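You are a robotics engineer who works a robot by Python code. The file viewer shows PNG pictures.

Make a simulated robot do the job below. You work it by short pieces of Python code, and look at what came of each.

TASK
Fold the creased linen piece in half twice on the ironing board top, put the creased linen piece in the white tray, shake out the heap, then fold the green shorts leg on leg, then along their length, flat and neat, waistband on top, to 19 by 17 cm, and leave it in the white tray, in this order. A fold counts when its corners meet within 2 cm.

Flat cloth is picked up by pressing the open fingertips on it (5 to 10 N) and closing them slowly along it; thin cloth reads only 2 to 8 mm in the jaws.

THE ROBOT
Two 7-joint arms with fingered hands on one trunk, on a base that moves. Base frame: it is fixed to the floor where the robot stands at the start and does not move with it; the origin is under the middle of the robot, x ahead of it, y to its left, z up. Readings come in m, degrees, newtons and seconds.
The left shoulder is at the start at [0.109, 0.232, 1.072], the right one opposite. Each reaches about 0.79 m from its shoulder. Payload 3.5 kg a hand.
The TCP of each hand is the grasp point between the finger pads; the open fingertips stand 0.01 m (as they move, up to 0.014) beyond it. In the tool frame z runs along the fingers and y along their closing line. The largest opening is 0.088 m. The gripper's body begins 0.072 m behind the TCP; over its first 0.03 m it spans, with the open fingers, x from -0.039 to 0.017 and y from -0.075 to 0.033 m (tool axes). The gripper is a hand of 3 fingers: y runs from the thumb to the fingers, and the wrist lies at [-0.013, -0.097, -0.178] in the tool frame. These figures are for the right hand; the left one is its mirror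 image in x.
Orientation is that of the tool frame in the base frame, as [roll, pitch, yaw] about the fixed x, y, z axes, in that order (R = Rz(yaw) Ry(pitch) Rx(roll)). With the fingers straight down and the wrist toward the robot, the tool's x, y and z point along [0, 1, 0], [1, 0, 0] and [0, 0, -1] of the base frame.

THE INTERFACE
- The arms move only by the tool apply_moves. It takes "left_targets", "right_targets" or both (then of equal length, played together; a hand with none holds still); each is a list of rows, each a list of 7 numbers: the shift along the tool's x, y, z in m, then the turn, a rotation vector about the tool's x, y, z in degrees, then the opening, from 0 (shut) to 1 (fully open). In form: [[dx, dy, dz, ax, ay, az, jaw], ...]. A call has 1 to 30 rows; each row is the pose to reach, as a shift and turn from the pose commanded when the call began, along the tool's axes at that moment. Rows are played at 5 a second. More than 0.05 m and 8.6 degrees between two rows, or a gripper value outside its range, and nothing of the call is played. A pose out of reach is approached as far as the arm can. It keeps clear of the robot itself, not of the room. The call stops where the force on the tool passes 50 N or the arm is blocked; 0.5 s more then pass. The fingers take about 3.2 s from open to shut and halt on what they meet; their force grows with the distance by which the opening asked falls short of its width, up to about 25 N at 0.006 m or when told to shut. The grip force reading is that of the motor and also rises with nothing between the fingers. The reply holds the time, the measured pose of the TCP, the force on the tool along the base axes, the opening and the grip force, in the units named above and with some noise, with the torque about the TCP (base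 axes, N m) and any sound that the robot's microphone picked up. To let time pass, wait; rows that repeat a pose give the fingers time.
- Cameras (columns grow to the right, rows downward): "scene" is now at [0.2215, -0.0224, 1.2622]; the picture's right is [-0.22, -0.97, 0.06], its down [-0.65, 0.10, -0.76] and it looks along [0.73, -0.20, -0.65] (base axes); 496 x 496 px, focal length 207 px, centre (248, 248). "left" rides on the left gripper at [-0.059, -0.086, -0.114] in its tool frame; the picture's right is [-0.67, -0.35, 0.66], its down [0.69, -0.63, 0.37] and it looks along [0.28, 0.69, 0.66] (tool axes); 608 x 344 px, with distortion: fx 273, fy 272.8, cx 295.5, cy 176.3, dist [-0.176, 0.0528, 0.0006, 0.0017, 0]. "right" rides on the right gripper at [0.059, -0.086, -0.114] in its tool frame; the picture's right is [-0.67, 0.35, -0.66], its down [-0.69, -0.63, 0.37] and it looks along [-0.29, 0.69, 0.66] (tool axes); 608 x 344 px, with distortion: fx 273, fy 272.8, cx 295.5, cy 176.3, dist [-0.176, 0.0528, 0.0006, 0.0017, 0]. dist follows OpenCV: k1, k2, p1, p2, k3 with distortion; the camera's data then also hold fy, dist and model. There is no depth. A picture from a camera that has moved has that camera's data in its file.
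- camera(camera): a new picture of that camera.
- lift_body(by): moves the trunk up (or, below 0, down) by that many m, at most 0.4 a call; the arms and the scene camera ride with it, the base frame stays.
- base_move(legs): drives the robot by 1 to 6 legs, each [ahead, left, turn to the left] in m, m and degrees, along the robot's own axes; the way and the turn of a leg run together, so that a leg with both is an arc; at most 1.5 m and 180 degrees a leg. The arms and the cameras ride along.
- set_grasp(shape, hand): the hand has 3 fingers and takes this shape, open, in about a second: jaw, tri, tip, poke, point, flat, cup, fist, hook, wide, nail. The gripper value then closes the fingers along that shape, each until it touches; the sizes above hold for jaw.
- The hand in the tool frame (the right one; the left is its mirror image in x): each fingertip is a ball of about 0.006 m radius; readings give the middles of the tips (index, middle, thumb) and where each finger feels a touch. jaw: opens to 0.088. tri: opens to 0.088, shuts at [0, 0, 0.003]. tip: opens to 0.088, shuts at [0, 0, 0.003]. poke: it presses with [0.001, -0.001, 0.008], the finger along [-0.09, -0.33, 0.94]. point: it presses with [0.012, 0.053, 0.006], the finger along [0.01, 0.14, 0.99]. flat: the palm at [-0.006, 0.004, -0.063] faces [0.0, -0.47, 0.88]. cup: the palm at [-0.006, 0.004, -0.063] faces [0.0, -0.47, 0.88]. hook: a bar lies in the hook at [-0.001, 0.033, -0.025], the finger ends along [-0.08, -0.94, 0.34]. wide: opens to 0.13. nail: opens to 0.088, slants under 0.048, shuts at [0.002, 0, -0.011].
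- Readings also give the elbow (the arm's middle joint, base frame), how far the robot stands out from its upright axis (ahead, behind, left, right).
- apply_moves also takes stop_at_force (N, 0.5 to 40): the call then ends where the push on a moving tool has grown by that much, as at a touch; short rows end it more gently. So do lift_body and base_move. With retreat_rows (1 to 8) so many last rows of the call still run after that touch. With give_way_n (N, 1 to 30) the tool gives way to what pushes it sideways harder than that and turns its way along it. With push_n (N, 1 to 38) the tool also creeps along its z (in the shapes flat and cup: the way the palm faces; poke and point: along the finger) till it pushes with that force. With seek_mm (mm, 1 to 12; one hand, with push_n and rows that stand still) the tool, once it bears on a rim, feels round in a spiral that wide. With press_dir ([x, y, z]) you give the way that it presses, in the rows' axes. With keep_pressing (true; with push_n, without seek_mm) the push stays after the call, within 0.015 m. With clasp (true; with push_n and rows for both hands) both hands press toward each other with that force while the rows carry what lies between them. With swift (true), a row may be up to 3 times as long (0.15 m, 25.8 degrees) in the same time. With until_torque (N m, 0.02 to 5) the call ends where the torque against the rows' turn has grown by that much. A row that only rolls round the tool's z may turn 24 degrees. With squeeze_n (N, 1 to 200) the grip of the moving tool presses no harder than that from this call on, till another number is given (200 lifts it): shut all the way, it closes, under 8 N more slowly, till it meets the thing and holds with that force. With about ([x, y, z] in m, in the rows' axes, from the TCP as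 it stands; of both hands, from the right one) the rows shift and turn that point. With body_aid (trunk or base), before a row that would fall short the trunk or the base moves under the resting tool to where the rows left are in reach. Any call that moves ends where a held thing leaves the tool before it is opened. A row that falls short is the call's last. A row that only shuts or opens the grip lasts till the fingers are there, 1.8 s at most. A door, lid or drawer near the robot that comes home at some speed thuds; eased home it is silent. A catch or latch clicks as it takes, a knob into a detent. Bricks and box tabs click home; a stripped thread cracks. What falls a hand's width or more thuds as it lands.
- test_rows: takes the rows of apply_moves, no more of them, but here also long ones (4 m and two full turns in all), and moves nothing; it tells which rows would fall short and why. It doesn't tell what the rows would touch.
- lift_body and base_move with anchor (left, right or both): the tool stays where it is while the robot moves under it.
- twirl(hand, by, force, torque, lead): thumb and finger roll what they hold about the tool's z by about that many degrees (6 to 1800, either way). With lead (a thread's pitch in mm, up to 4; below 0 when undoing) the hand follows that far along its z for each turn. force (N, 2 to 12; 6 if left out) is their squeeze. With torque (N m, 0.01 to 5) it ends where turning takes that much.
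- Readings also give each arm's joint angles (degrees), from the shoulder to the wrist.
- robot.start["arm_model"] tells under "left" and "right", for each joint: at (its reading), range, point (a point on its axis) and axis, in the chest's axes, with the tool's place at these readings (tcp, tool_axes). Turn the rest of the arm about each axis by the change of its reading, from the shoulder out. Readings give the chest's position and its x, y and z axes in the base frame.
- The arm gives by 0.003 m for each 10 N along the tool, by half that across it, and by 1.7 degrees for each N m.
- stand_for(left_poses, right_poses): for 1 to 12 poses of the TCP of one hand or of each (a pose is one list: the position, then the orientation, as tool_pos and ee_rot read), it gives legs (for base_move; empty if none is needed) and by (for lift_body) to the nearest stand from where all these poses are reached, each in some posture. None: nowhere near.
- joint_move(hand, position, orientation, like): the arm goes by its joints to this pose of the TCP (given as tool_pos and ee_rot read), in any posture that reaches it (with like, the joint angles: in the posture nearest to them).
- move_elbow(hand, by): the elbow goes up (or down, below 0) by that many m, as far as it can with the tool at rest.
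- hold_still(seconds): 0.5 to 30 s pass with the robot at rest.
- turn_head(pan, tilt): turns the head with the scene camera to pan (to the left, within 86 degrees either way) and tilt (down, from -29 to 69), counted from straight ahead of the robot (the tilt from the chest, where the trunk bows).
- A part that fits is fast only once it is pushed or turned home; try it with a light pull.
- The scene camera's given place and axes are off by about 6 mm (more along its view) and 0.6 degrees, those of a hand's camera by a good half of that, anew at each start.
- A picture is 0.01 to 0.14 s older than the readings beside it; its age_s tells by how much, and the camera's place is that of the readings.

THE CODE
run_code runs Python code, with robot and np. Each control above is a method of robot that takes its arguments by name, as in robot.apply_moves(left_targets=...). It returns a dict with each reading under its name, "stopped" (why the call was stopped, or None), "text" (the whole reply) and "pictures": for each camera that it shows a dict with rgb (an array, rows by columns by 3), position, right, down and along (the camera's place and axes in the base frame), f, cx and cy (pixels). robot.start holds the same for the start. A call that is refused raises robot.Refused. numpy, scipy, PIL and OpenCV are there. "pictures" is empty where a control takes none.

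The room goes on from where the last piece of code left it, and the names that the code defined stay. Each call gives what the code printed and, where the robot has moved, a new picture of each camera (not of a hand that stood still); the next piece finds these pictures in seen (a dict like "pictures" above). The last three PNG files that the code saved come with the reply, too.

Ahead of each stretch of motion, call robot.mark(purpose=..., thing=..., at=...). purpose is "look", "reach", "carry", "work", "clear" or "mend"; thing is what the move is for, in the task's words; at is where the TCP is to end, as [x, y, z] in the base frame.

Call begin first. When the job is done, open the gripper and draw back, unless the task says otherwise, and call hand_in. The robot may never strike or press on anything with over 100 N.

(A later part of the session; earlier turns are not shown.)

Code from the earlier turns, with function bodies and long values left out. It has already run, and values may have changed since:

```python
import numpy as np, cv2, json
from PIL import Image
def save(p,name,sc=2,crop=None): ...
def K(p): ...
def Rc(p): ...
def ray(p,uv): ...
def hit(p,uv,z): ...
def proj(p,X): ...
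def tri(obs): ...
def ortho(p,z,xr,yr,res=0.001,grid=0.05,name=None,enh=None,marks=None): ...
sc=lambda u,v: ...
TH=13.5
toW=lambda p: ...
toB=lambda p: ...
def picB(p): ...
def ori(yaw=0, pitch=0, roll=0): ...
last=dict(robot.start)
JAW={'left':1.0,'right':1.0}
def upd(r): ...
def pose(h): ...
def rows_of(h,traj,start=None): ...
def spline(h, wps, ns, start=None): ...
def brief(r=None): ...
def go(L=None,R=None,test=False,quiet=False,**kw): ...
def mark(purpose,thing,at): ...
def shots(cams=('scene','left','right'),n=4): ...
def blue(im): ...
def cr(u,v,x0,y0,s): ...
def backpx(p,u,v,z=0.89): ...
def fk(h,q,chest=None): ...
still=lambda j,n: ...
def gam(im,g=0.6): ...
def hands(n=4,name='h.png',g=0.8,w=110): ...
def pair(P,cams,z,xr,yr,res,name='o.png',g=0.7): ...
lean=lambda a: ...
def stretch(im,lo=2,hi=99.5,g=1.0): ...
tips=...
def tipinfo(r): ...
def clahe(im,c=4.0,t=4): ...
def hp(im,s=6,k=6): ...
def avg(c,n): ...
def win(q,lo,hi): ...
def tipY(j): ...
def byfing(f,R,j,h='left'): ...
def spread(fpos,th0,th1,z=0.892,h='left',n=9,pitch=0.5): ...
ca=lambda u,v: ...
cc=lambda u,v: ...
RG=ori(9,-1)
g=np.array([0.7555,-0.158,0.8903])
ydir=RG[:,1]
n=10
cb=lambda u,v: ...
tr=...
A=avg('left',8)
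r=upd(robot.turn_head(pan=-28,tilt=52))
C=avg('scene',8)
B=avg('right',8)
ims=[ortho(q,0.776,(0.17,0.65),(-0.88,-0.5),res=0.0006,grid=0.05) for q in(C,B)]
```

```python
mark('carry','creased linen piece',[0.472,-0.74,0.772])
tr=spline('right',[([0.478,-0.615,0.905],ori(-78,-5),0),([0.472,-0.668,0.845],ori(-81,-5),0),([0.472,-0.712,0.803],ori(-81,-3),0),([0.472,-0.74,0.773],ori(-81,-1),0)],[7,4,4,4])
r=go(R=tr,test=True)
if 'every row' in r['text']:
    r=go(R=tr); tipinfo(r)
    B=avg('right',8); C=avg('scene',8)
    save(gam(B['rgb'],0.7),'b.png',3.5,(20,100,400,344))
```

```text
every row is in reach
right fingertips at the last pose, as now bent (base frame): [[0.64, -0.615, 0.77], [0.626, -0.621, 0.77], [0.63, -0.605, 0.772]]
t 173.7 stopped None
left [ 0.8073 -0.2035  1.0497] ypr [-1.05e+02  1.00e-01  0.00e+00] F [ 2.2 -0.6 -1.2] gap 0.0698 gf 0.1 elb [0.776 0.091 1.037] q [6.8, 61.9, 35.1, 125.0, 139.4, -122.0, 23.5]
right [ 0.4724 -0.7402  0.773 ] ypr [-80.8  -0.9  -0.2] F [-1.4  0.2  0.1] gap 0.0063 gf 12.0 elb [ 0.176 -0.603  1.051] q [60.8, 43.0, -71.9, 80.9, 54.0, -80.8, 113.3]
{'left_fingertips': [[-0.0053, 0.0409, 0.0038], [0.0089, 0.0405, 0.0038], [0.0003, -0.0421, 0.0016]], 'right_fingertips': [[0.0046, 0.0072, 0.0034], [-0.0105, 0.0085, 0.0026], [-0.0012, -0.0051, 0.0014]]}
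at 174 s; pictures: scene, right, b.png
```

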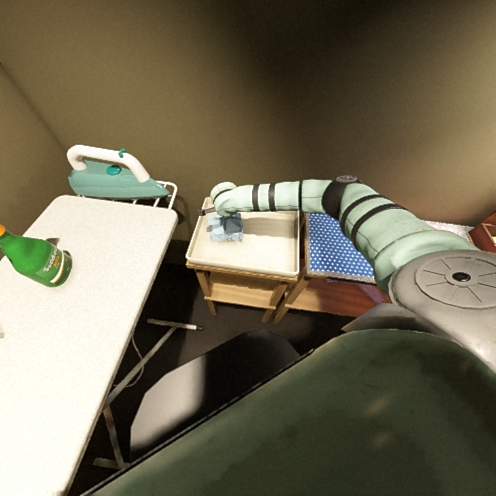

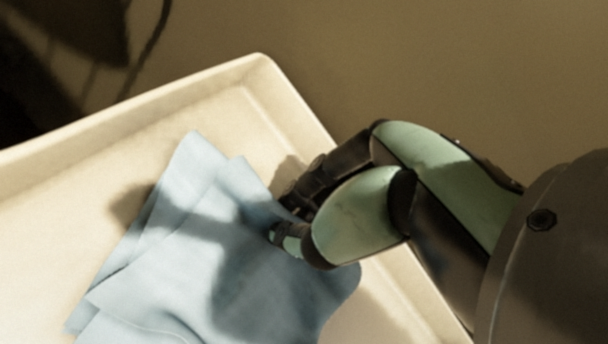

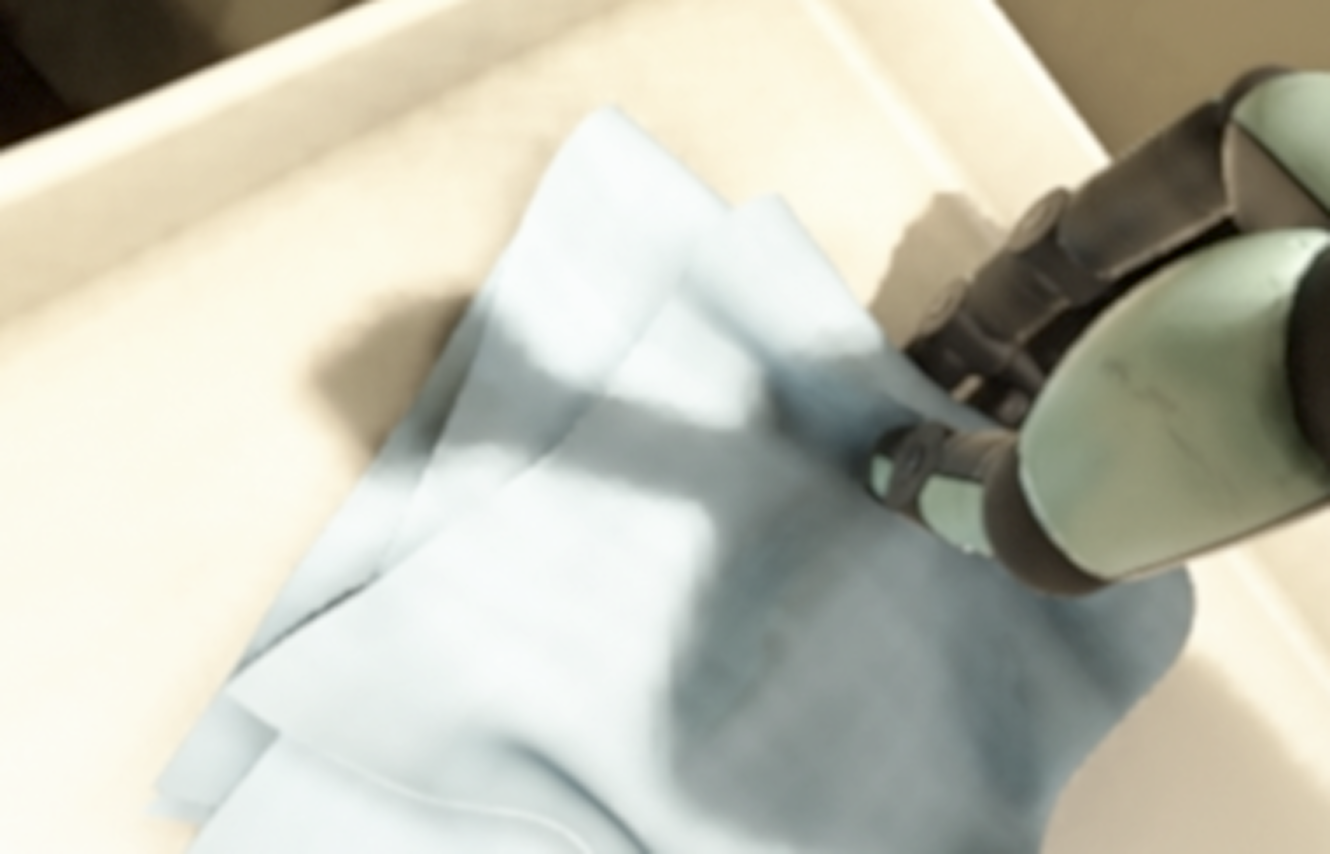

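```python
p,R=pose('right')
r=go(R=spline('right',[([0.472,-0.744,0.759],R,0)],[3]),stop_at_force=5)
mark('clear','creased linen piece',[0.47,-0.70,0.86])
p,R=pose('right'); yd=R[:,1]; n=8
tr=[(p+yd*0.018*(i+1)/n+[0,0,0.001],R,0.07+0.43*(i+1)/n) for i in range(n)]
q=tr[-1][0]
tr+=spline('right',[(q+[0,0,0.035],R,0.5),([0.465,-0.705,0.86],ori(-75,0),0.6)],[3,5],start=(q,R))
tr=[(a,b,max(c,0.5) if i>=n else c) for i,(a,b,c) in enumerate(tr)]
r=go(R=tr,squeeze_n=200)
B=avg('right',16); C=avg('scene',16)
ims=[ortho(q,0.753,(0.38,0.58),(-0.80,-0.60),res=0.00028,grid=0.01,enh=lambda i:gam(i,1.2)) for q in(C,B)]
Image.fromarray(np.hstack(ims)).save('o.png')
```

```text
t 175.1 stopped None
left [ 0.8074 -0.2033  1.0496] ypr [-1.05e+02  1.00e-01  0.00e+00] F [ 2.2 -0.6 -1.2] gap 0.0698 gf 0.0 elb [0.776 0.091 1.037] q [6.8, 61.9, 35.1, 125.0, 139.4, -122.0, 23.5]
right [ 0.4718 -0.7442  0.7596] ypr [-80.8  -0.9   0.2] F [0.8 0.6 1.6] gap 0.0063 gf 12.4 elb [ 0.179 -0.599  1.044] q [60.0, 41.9, -72.2, 78.0, 52.1, -77.7, 112.0]
t 178.8 stopped None
left [ 0.8075 -0.2036  1.0495] ypr [-1.05e+02  1.00e-01  0.00e+00] F [ 2.1 -0.7 -1.5] gap 0.0698 gf 0.1 elb [0.776 0.091 1.037] q [6.9, 61.9, 35.0, 125.0, 139.3, -122.0, 23.5]
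right [ 0.4652 -0.7048  0.8592] ypr [-75.3   0.1  -0.4] F [-0.1 -1.2  0.1] gap 0.0528 gf 0.1 elb [ 0.146 -0.619  1.094] q [64.9, 52.5, -69.4, 101.3, 63.5, -93.3, 117.2]
at 179 s; pictures: scene, right, o.png
```

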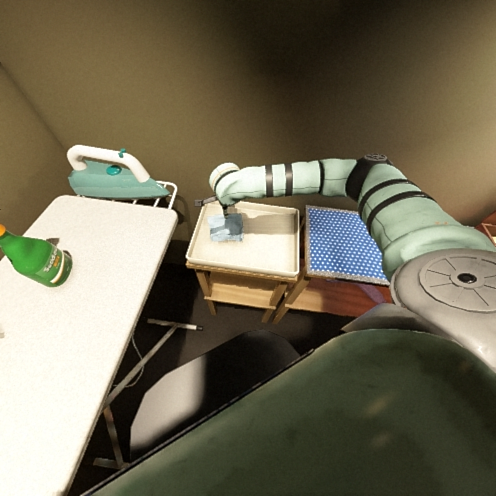

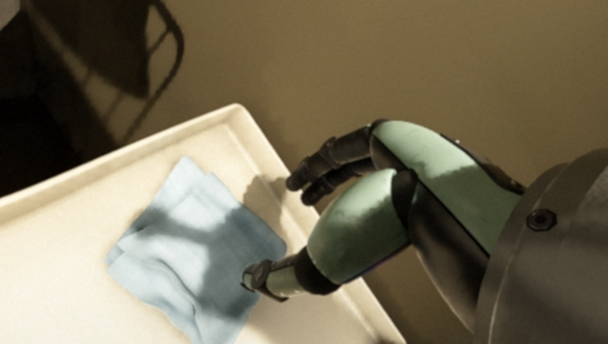

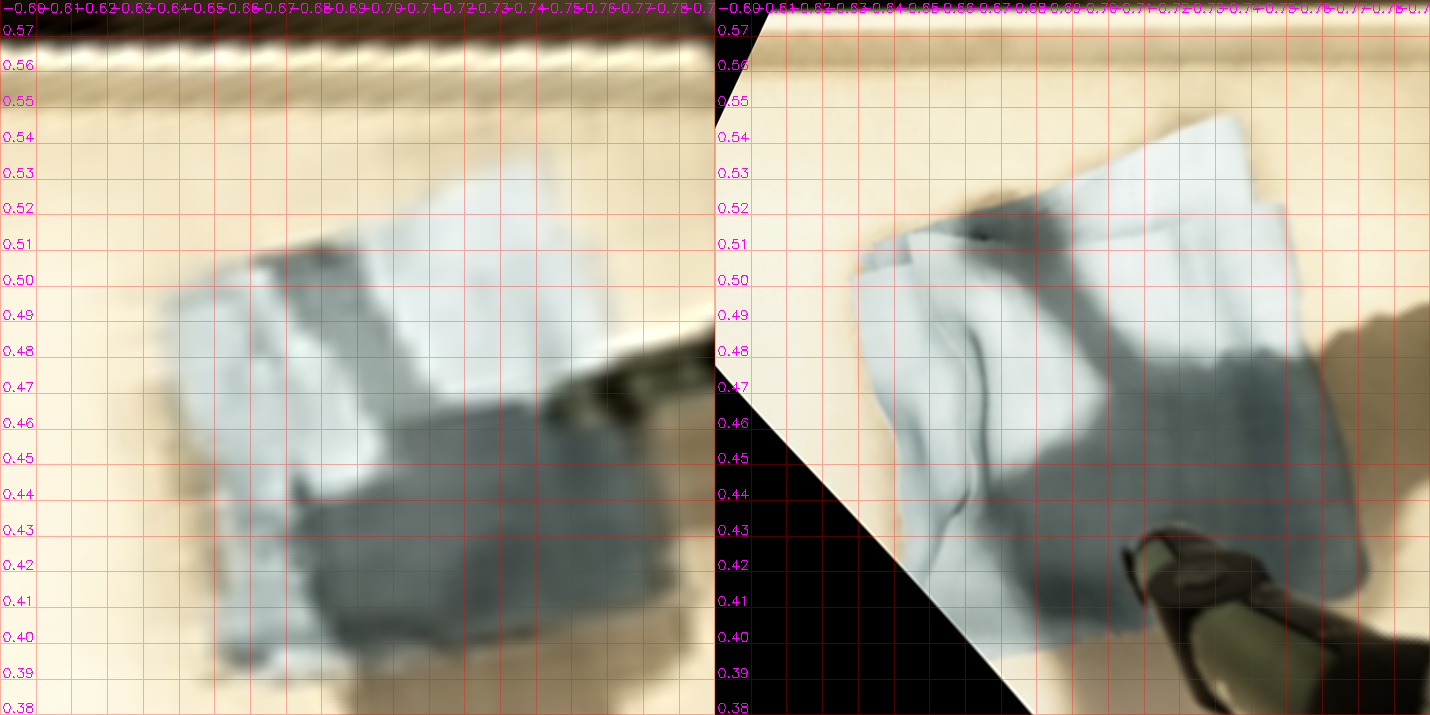

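```python
B=avg('right',40)
a=ortho(win(B,110,230),0.752,(0.47,0.54),(-0.68,-0.61),res=0.0001,grid=0.01)
b=cv2.resize(win(B,110,230)['rgb'][215:302,90:177],(700,700),interpolation=cv2.INTER_CUBIC)
Image.fromarray(np.hstack([a[:700,:700],b])).save('o.png'); print(B['position'])
```

```text
[ 0.50076539 -0.6068692   0.9725    ]
at 179 s; pictures: o.png
```

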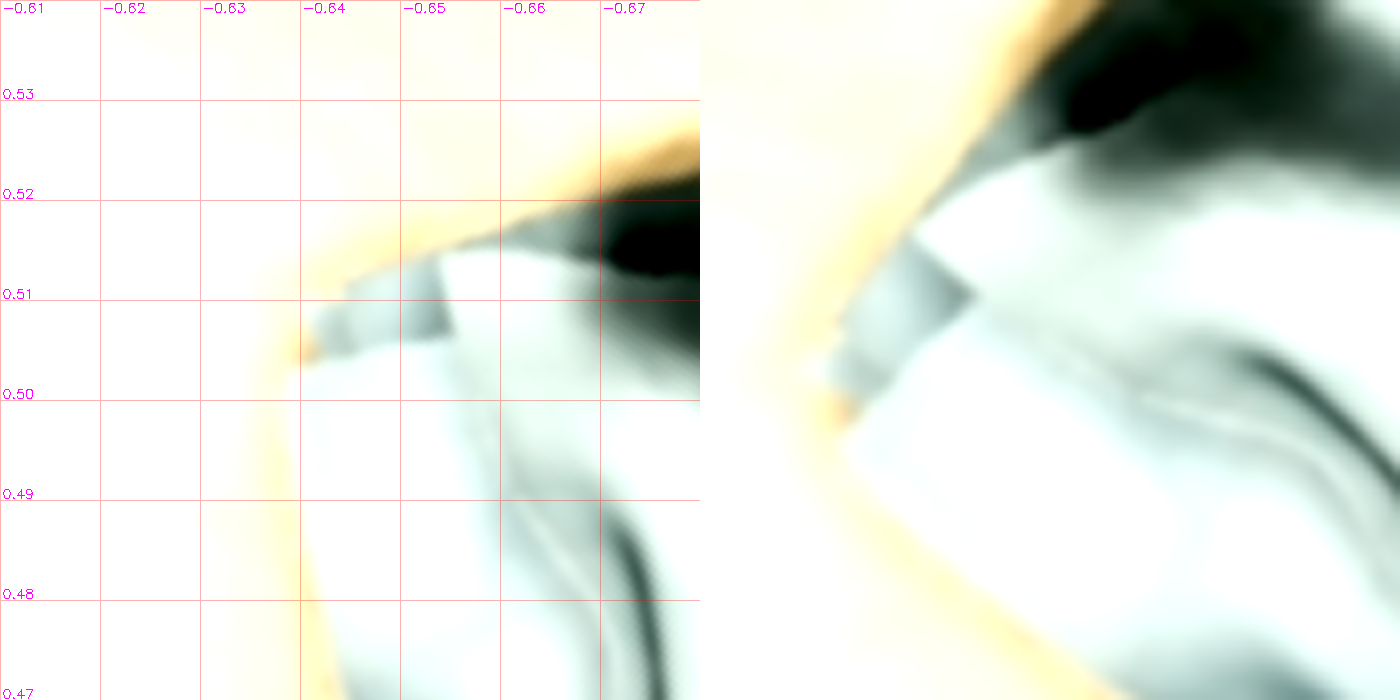

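```python
mark('work','creased linen piece',[0.516,-0.685,0.759])
sp=spread([0.532,-0.718],[0.506,-0.666],[0.499,-0.650],z=0.760,n=7,pitch=0.8)
print([(q[0].round(3),round(q[2],2)) for q in (sp[0],sp[-1])])
tr=spline('right',[(sp[0][0]+[-0.004,0,0.035],sp[0][1],sp[0][2]),(sp[0][0]+[0,0,0.002],sp[0][1],sp[0][2])],[5,3])
r=go(R=tr,test=True)
if 'every row' in r['text']:
    r=go(R=tr,quiet=True)
    r=upd(robot.apply_moves(right_targets=still(sp[0][2],8),push_n=4)); brief(r); tipinfo(r)
    B=avg('right',12)
    ortho(B,0.75,(0.45,0.57),(-0.75,-0.61),res=0.00016,grid=0.01,enh=lambda i:gam(i,0.9),marks=tips('right'),name='o.png')
```

```text
[(array([ 0.519, -0.692,  0.76 ]), np.float64(0.52)), (array([ 0.516, -0.684,  0.76 ]), np.float64(0.73))]
every row is in reach
right fingertips at the last pose, as now bent (base frame): [[0.691, -0.573, 0.76], [0.68, -0.582, 0.76], [0.645, -0.526, 0.759]]
t 182.6 stopped None
left [ 0.8074 -0.2033  1.0496] ypr [-1.05e+02  1.00e-01  0.00e+00] F [ 1.1 -0.3 -0.1] gap 0.0698 gf 0.1 elb [0.776 0.091 1.037] q [6.8, 61.9, 35.1, 125.0, 139.3, -122.0, 23.5]
right [ 0.5198 -0.6912  0.7575] ypr [-63.2   0.6   0.3] F [-0.8 -0.8  0.6] gap 0.0468 gf 0.2 elb [ 0.193 -0.594  1.038] q [60.4, 38.9, -74.8, 82.6, 46.2, -71.3, 102.7]
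{'left_mean force': [1.09, -0.04, -0.15], 'left_fingertips': [[-0.0053, 0.0409, 0.0038], [0.0089, 0.0405, 0.0038], [0.0003, -0.0421, 0.0016]], 'right_mean force': [-0.35, -0.92, 1.01], 'right_fingertips': [[0.005, 0.0297, 0.0034], [-0.0087, 0.0286, 0.0028], [0.0002, -0.0305, 0.003]]}
at 183 s; pictures: scene, right, o.png
```

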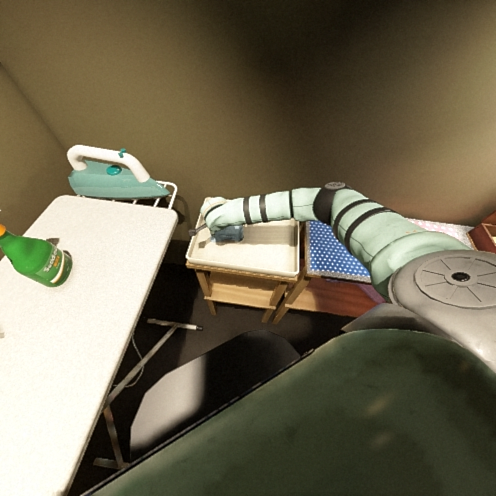

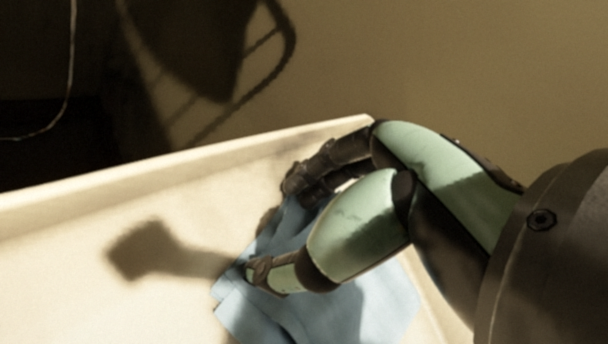

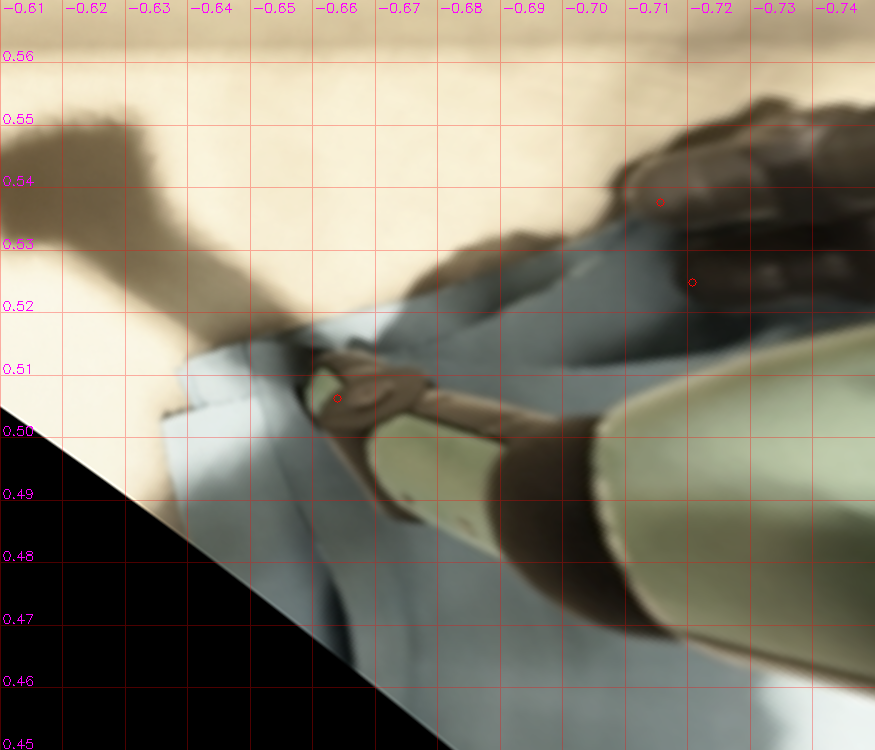

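```python
rows=rows_of('right',[sp[0]]*5+sp[1:]+sp[-1:],start=(sp[0][0],sp[0][1]))
r=upd(robot.apply_moves(right_targets=rows,push_n=5)); JAW['right']=sp[-1][2]; brief(r); tipinfo(r)
B=avg('right',12)
a=ortho(B,0.75,(0.47,0.55),(-0.69,-0.61),res=0.00012,grid=0.01,enh=lambda i:gam(i,0.9),marks=tips('right'))
mark('clear','creased linen piece',[0.475,-0.66,0.87])
p,R=pose('right')
r=go(R=spline('right',[(p+[0,0,0.03],R,JAW['right']),([0.475,-0.67,0.87],ori(-66,0),JAW['right'])],[3,5]))
B=avg('right',30)
b=ortho(win(B,90,235),0.751,(0.47,0.55),(-0.69,-0.61),res=0.00012,grid=0.01)
Image.fromarray(np.hstack([a,b])).save('o.png'); print(B['position'])
```

```text
t 185.7 stopped None
left [ 0.8074 -0.203   1.0497] ypr [-1.05e+02  1.00e-01  0.00e+00] F [ 1.1 -0.3 -0.2] gap 0.0698 gf 0.1 elb [0.776 0.091 1.037] q [6.9, 61.9, 35.0, 125.0, 139.3, -122.0, 23.5]
right [ 0.5171 -0.6839  0.7562] ypr [-63.7   0.7   0.2] F [ 0.4 -1.7  5.5] gap 0.0669 gf 0.7 elb [ 0.191 -0.594  1.035] q [59.6, 38.9, -74.5, 84.2, 45.5, -73.2, 104.6]
{'left_fingertips': [[-0.0053, 0.0409, 0.0038], [0.0089, 0.0405, 0.0038], [0.0003, -0.0421, 0.0016]], 'right_fingertips': [[0.0049, 0.0376, 0.003], [-0.0097, 0.0388, 0.0034], [0.0002, -0.0418, 0.0026]]}
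t 187.8 stopped None
left [ 0.8071 -0.2033  1.0497] ypr [-1.05e+02  1.00e-01  0.00e+00] F [ 1.1  1.1 -0.4] gap 0.0698 gf 0.1 elb [0.776 0.091 1.037] q [6.9, 61.8, 35.0, 125.0, 139.3, -122.0, 23.5]
right [ 0.4732 -0.6689  0.8679] ypr [-66.2   0.2   0. ] F [ 0.5 -1.6 -1.9] gap 0.065 gf 0.0 elb [ 0.139 -0.617  1.093] q [63.9, 53.4, -68.7, 108.3, 62.2, -92.4, 113.1]
[ 0.49245642 -0.56651451  0.9813    ]
at 188 s; pictures: scene, right, o.png
```

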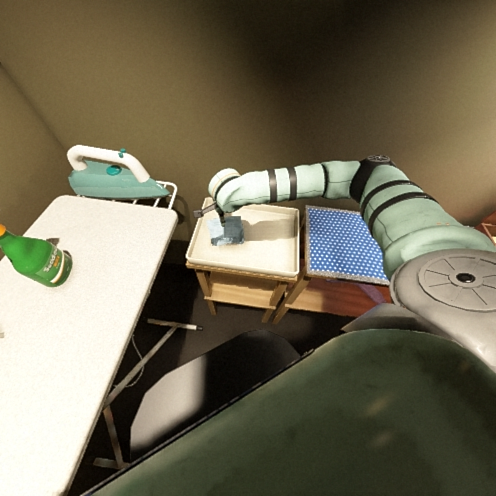

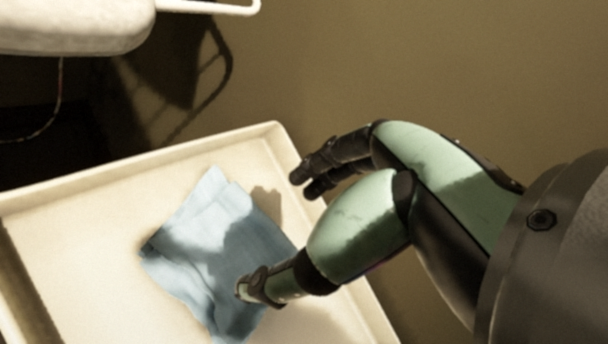

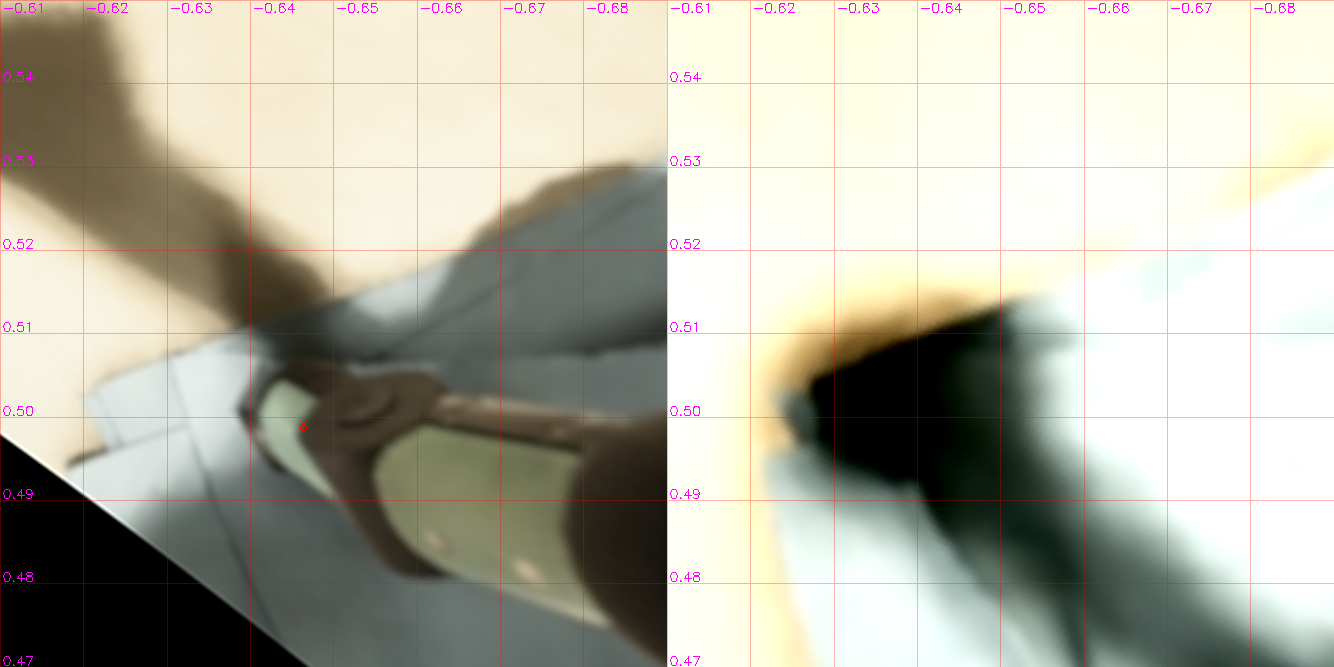

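```python
B=avg('right',50)
a=ortho(win(B,40,170),0.751,(0.47,0.53),(-0.67,-0.61),res=0.00009,grid=0.01)
b=ortho(B,0.751,(0.38,0.56),(-0.79,-0.61),res=0.00027,grid=0.02)
n=min(len(a),len(b)); Image.fromarray(np.hstack([a[:n],b[:n]])).save('o.png')
```

```text
at 188 s; pictures: o.png
```

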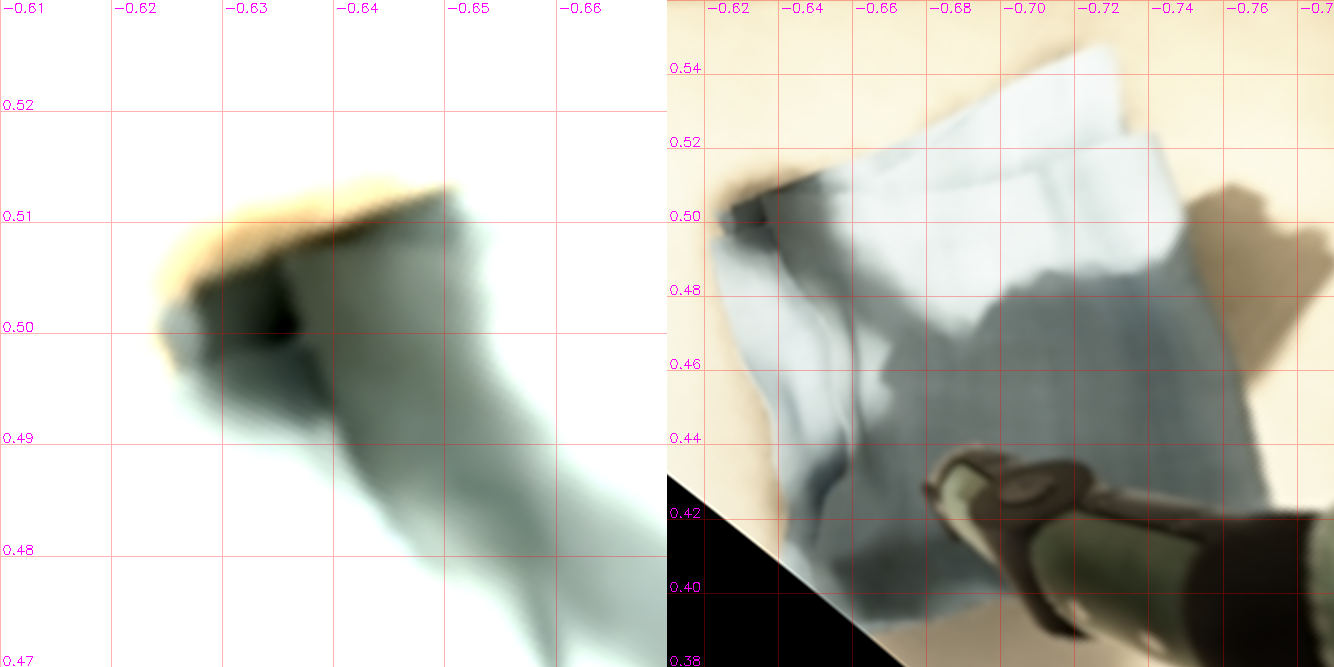

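```python
mark('reach','green shorts',[0.70,-0.22,1.06])
p,R=pose('right')
bx,by_,bh=last['robot x, y, heading']; b0=toB([bx,by_,0])[:2]; h0=bh-TH; print(b0,h0)
def rel2B(q,b,h): c,s=np.cos(np.radians(h)),np.sin(np.radians(h)); return np.array([b[0]+c*q[0]-s*q[1],b[1]+s*q[0]+c*q[1],q[2]])
tgt=rel2B([0.41,-0.17,1.06],b0,h0); print(tgt)
tr=spline('right',[([0.44,-0.62,0.97],ori(-55,0),0.75),(tgt,ori(h0+15,0),0.8)],[4,4])
r=go(R=tr,test=True)
def leg_to(u,v,hd):
    bx,by_,bh=last['robot x, y, heading']; b=toB([bx,by_,0])[:2]; h=bh-TH; dh=hd-h
    d=np.array([u,v])-b; m=np.radians(h+dh/2); a=np.radians(dh)/2; k=1 if abs(a)<1e-6 else a/np.sin(a)
    return [float(k*(d[0]*np.cos(m)+d[1]*np.sin(m))),float(k*(-d[0]*np.sin(m)+d[1]*np.cos(m))),float(dh)]
lg=leg_to(0.28,0.0,0); print(lg)
for s in np.linspace(0,1,6):
    hh=h0+lg[2]*s; a=np.radians(lg[2]*s)/2; k=1 if a==0 else np.sin(a)/a; m=np.radians(h0)+a
    b=b0+k*s*np.array([lg[0]*np.cos(m)-lg[1]*np.sin(m),lg[0]*np.sin(m)+lg[1]*np.cos(m)])
    print(round(hh),b.round(3),'R',rel2B([0.46,-0.17,1.06],b,hh).round(3),'Relb',rel2B([0.27,-0.48,1.1],b,hh).round(3))
```

```text
[ 0.30569269 -0.13859184] -54.9
[ 0.40235939 -0.57178412  1.06      ]
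every row is in reach
right fingertips at the last pose, as now bent (base frame): [[0.562, -0.476, 1.056], [0.554, -0.488, 1.056], [0.49, -0.446, 1.057]]
[-0.09009455531253617, 0.1155131112134159, 54.9]
-55 [ 0.306 -0.139] R [ 0.431 -0.613  1.06 ] Relb [ 0.068 -0.635  1.1  ]
-44 [ 0.312 -0.11 ] R [ 0.525 -0.551  1.06 ] Relb [ 0.173 -0.643  1.1  ]
-33 [ 0.312 -0.081] R [ 0.605 -0.473  1.06 ] Relb [ 0.277 -0.63   1.1  ]
-22 [ 0.306 -0.052] R [ 0.669 -0.382  1.06 ] Relb [ 0.377 -0.598  1.1  ]
-11 [ 0.296 -0.025] R [ 0.715 -0.279  1.06 ] Relb [ 0.469 -0.547  1.1  ]
0 [ 0.28 -0.  ] R [ 0.74 -0.17  1.06] Relb [ 0.55 -0.48  1.1 ]
at 188 s; pictures: scene
```

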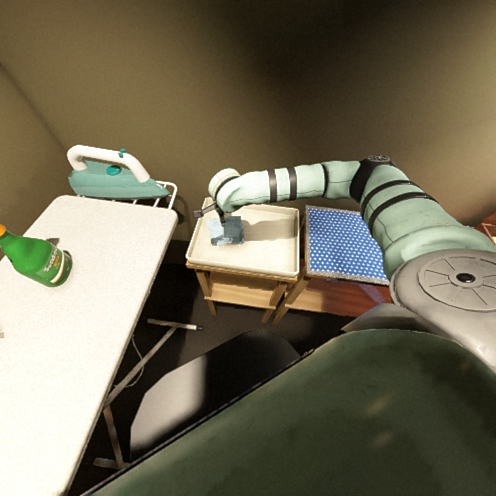

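```python
r=go(R=tr,quiet=True)
r=upd(robot.base_move(legs=[leg_to(0.27,0.0,0)])); brief(r); print(r['robot x, y, heading'])
r=upd(robot.turn_head(pan=0,tilt=48))
H={c:avg(c,16) for c in('scene','left','right')}
ims=[ortho(H[c],0.90,(0.66,0.92),(-0.05,0.21),res=0.0005,grid=0.02,enh=lambda i:gam(i,0.8)) for c in('scene','left','right')]
Image.fromarray(np.hstack(ims)).save('o.png')
```

```text
t 193.0 stopped None
left [0.6075 0.3734 1.0499] ypr [-49.5  -0.   -0. ] F [ 1.4  0.7 -0.8] gap 0.0698 gf 0.1 elb [0.347 0.515 1.037] q [7.0, 61.8, 34.9, 124.9, 139.3, -122.0, 23.5]
right [ 0.6832 -0.1693  1.0598] ypr [15.4 -0.   0.2] F [-0.3  0.2  0.6] gap 0.0711 gf 0.0 elb [ 0.509 -0.482  1.218] q [77.3, 80.0, -52.6, 139.4, 97.2, -91.6, 93.8]
[0.2617, 0.0629, 14.4]
at 194 s; pictures: scene, right, left, o.png
```

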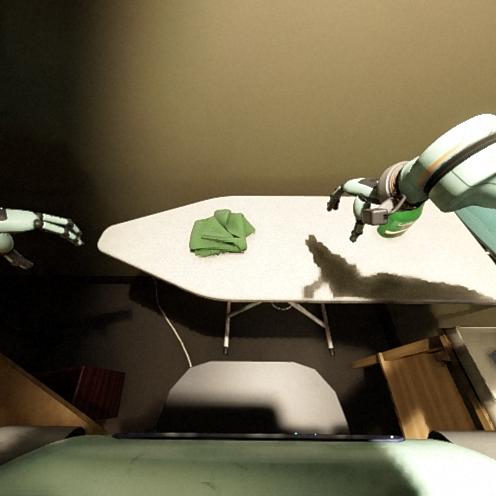

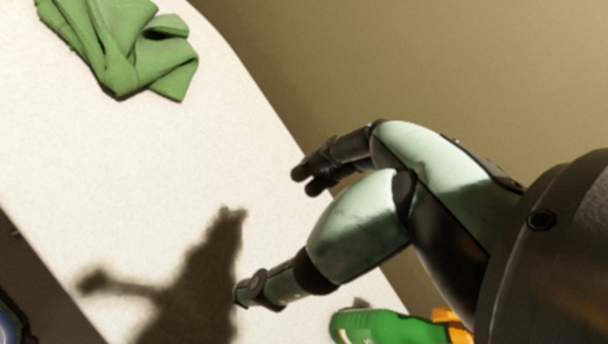

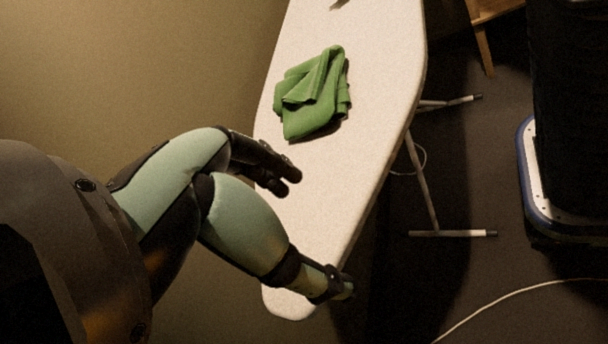

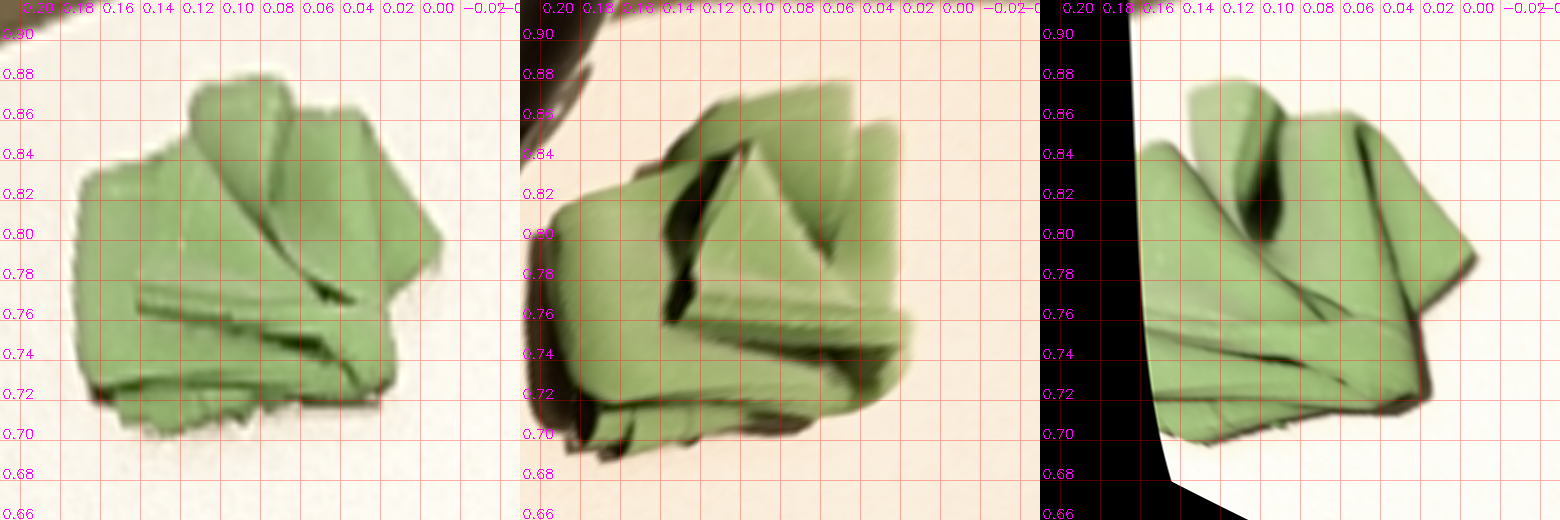

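```python
import time
H={c:avg(c,8) for c in ('scene','left','right')}
brief()
save(gam(H['scene']['rgb'],0.8),'s.png',2)
save(gam(H['left']['rgb'],0.7),'l.png',2)
save(gam(H['right']['rgb'],0.7),'r.png',2)
```

```text
t 194.4 stopped None
left [0.6074 0.3737 1.0498] ypr [-49.5   0.1  -0. ] F [ 1.5  0.4 -1.7] gap 0.0698 gf 0.0 elb [0.347 0.515 1.037] q [6.9, 61.8, 35.0, 124.9, 139.3, -122.0, 23.5]
right [ 0.6829 -0.169   1.0601] ypr [15.4 -0.   0.2] F [-0.3 -0.   1. ] gap 0.0711 gf 0.1 elb [ 0.508 -0.482  1.218] q [77.3, 80.0, -52.6, 139.4, 97.2, -91.6, 93.9]
at 194 s; pictures: s.png, l.png, r.png
```

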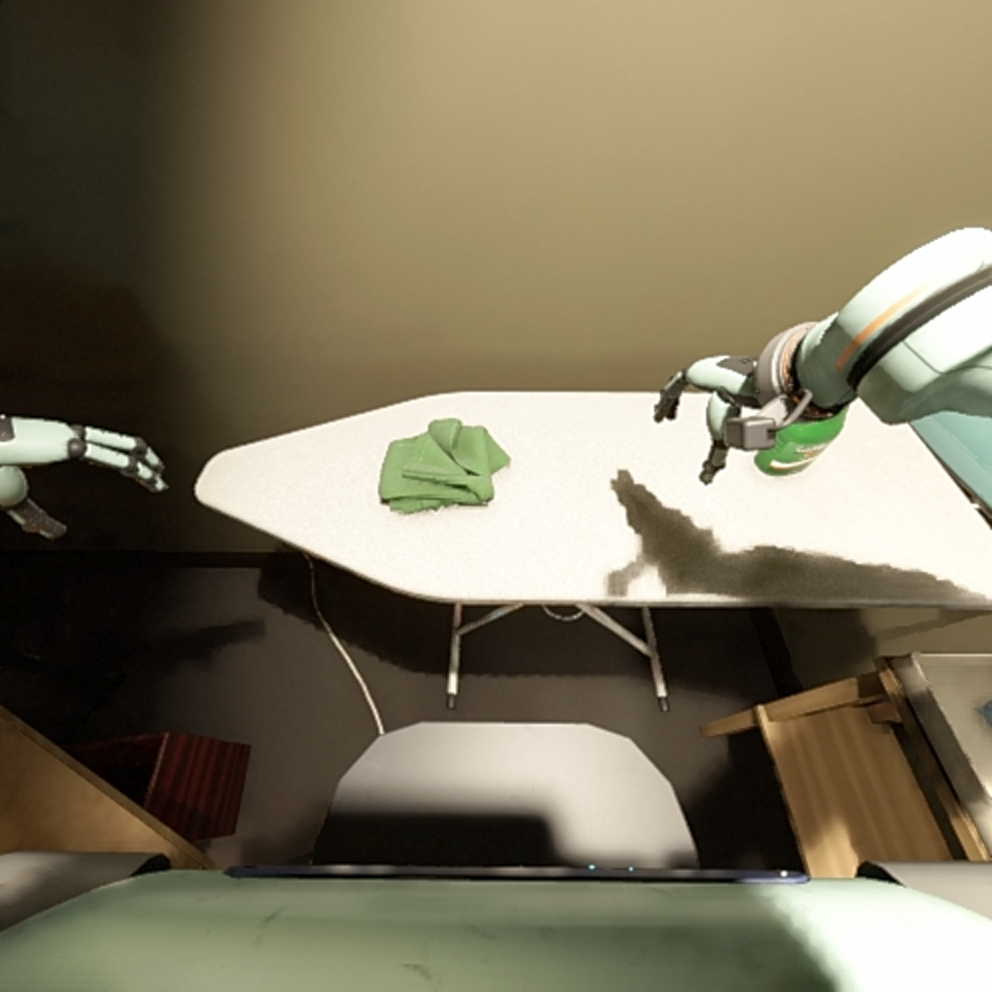

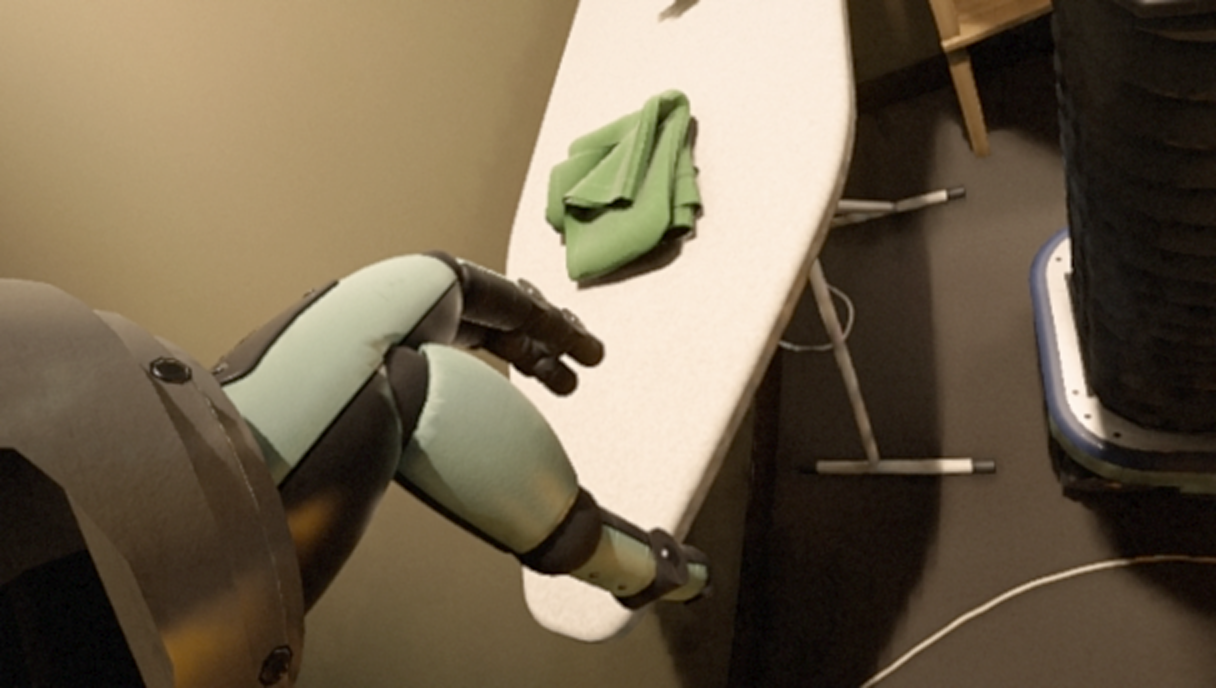

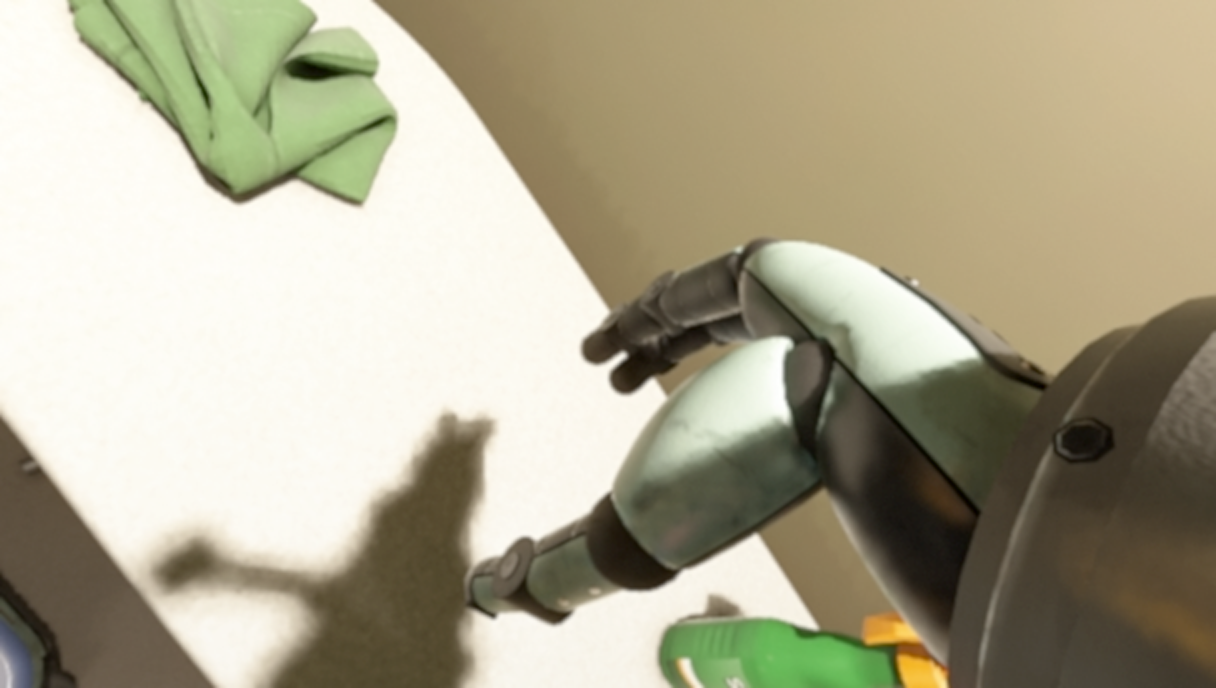

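```python
H={c:avg(c,20) for c in ('scene','left','right')}
def enh(p,crop,sc,name,lo=None,hi=None):
    im=p['f32'][crop[1]:crop[3],crop[0]:crop[2]]
    g=im[...,1]
    m=(im[...,1]>im[...,0]+8)
    lo_=np.percentile(g[m],2) if lo is None else lo; hi_=np.percentile(g[m],99.5) if hi is None else hi
    o=np.clip((im-lo_*0.7)/(hi_-lo_*0.7),0,1)*255
    o=cv2.resize(o,None,fx=sc,fy=sc,interpolation=cv2.INTER_LANCZOS4)
    b=cv2.GaussianBlur(o,(0,0),sc*1.2); o=np.clip(o+0.9*(o-b),0,255).astype(np.uint8)
    Image.fromarray(o).save(name)
enh(H['scene'],(180,200,265,265),12,'s.png')
enh(H['left'],(262,35,362,150),9,'l.png')
enh(H['right'],(25,0,210,110),6,'r.png')
```

```text
at 194 s; pictures: s.png, l.png, r.png
```

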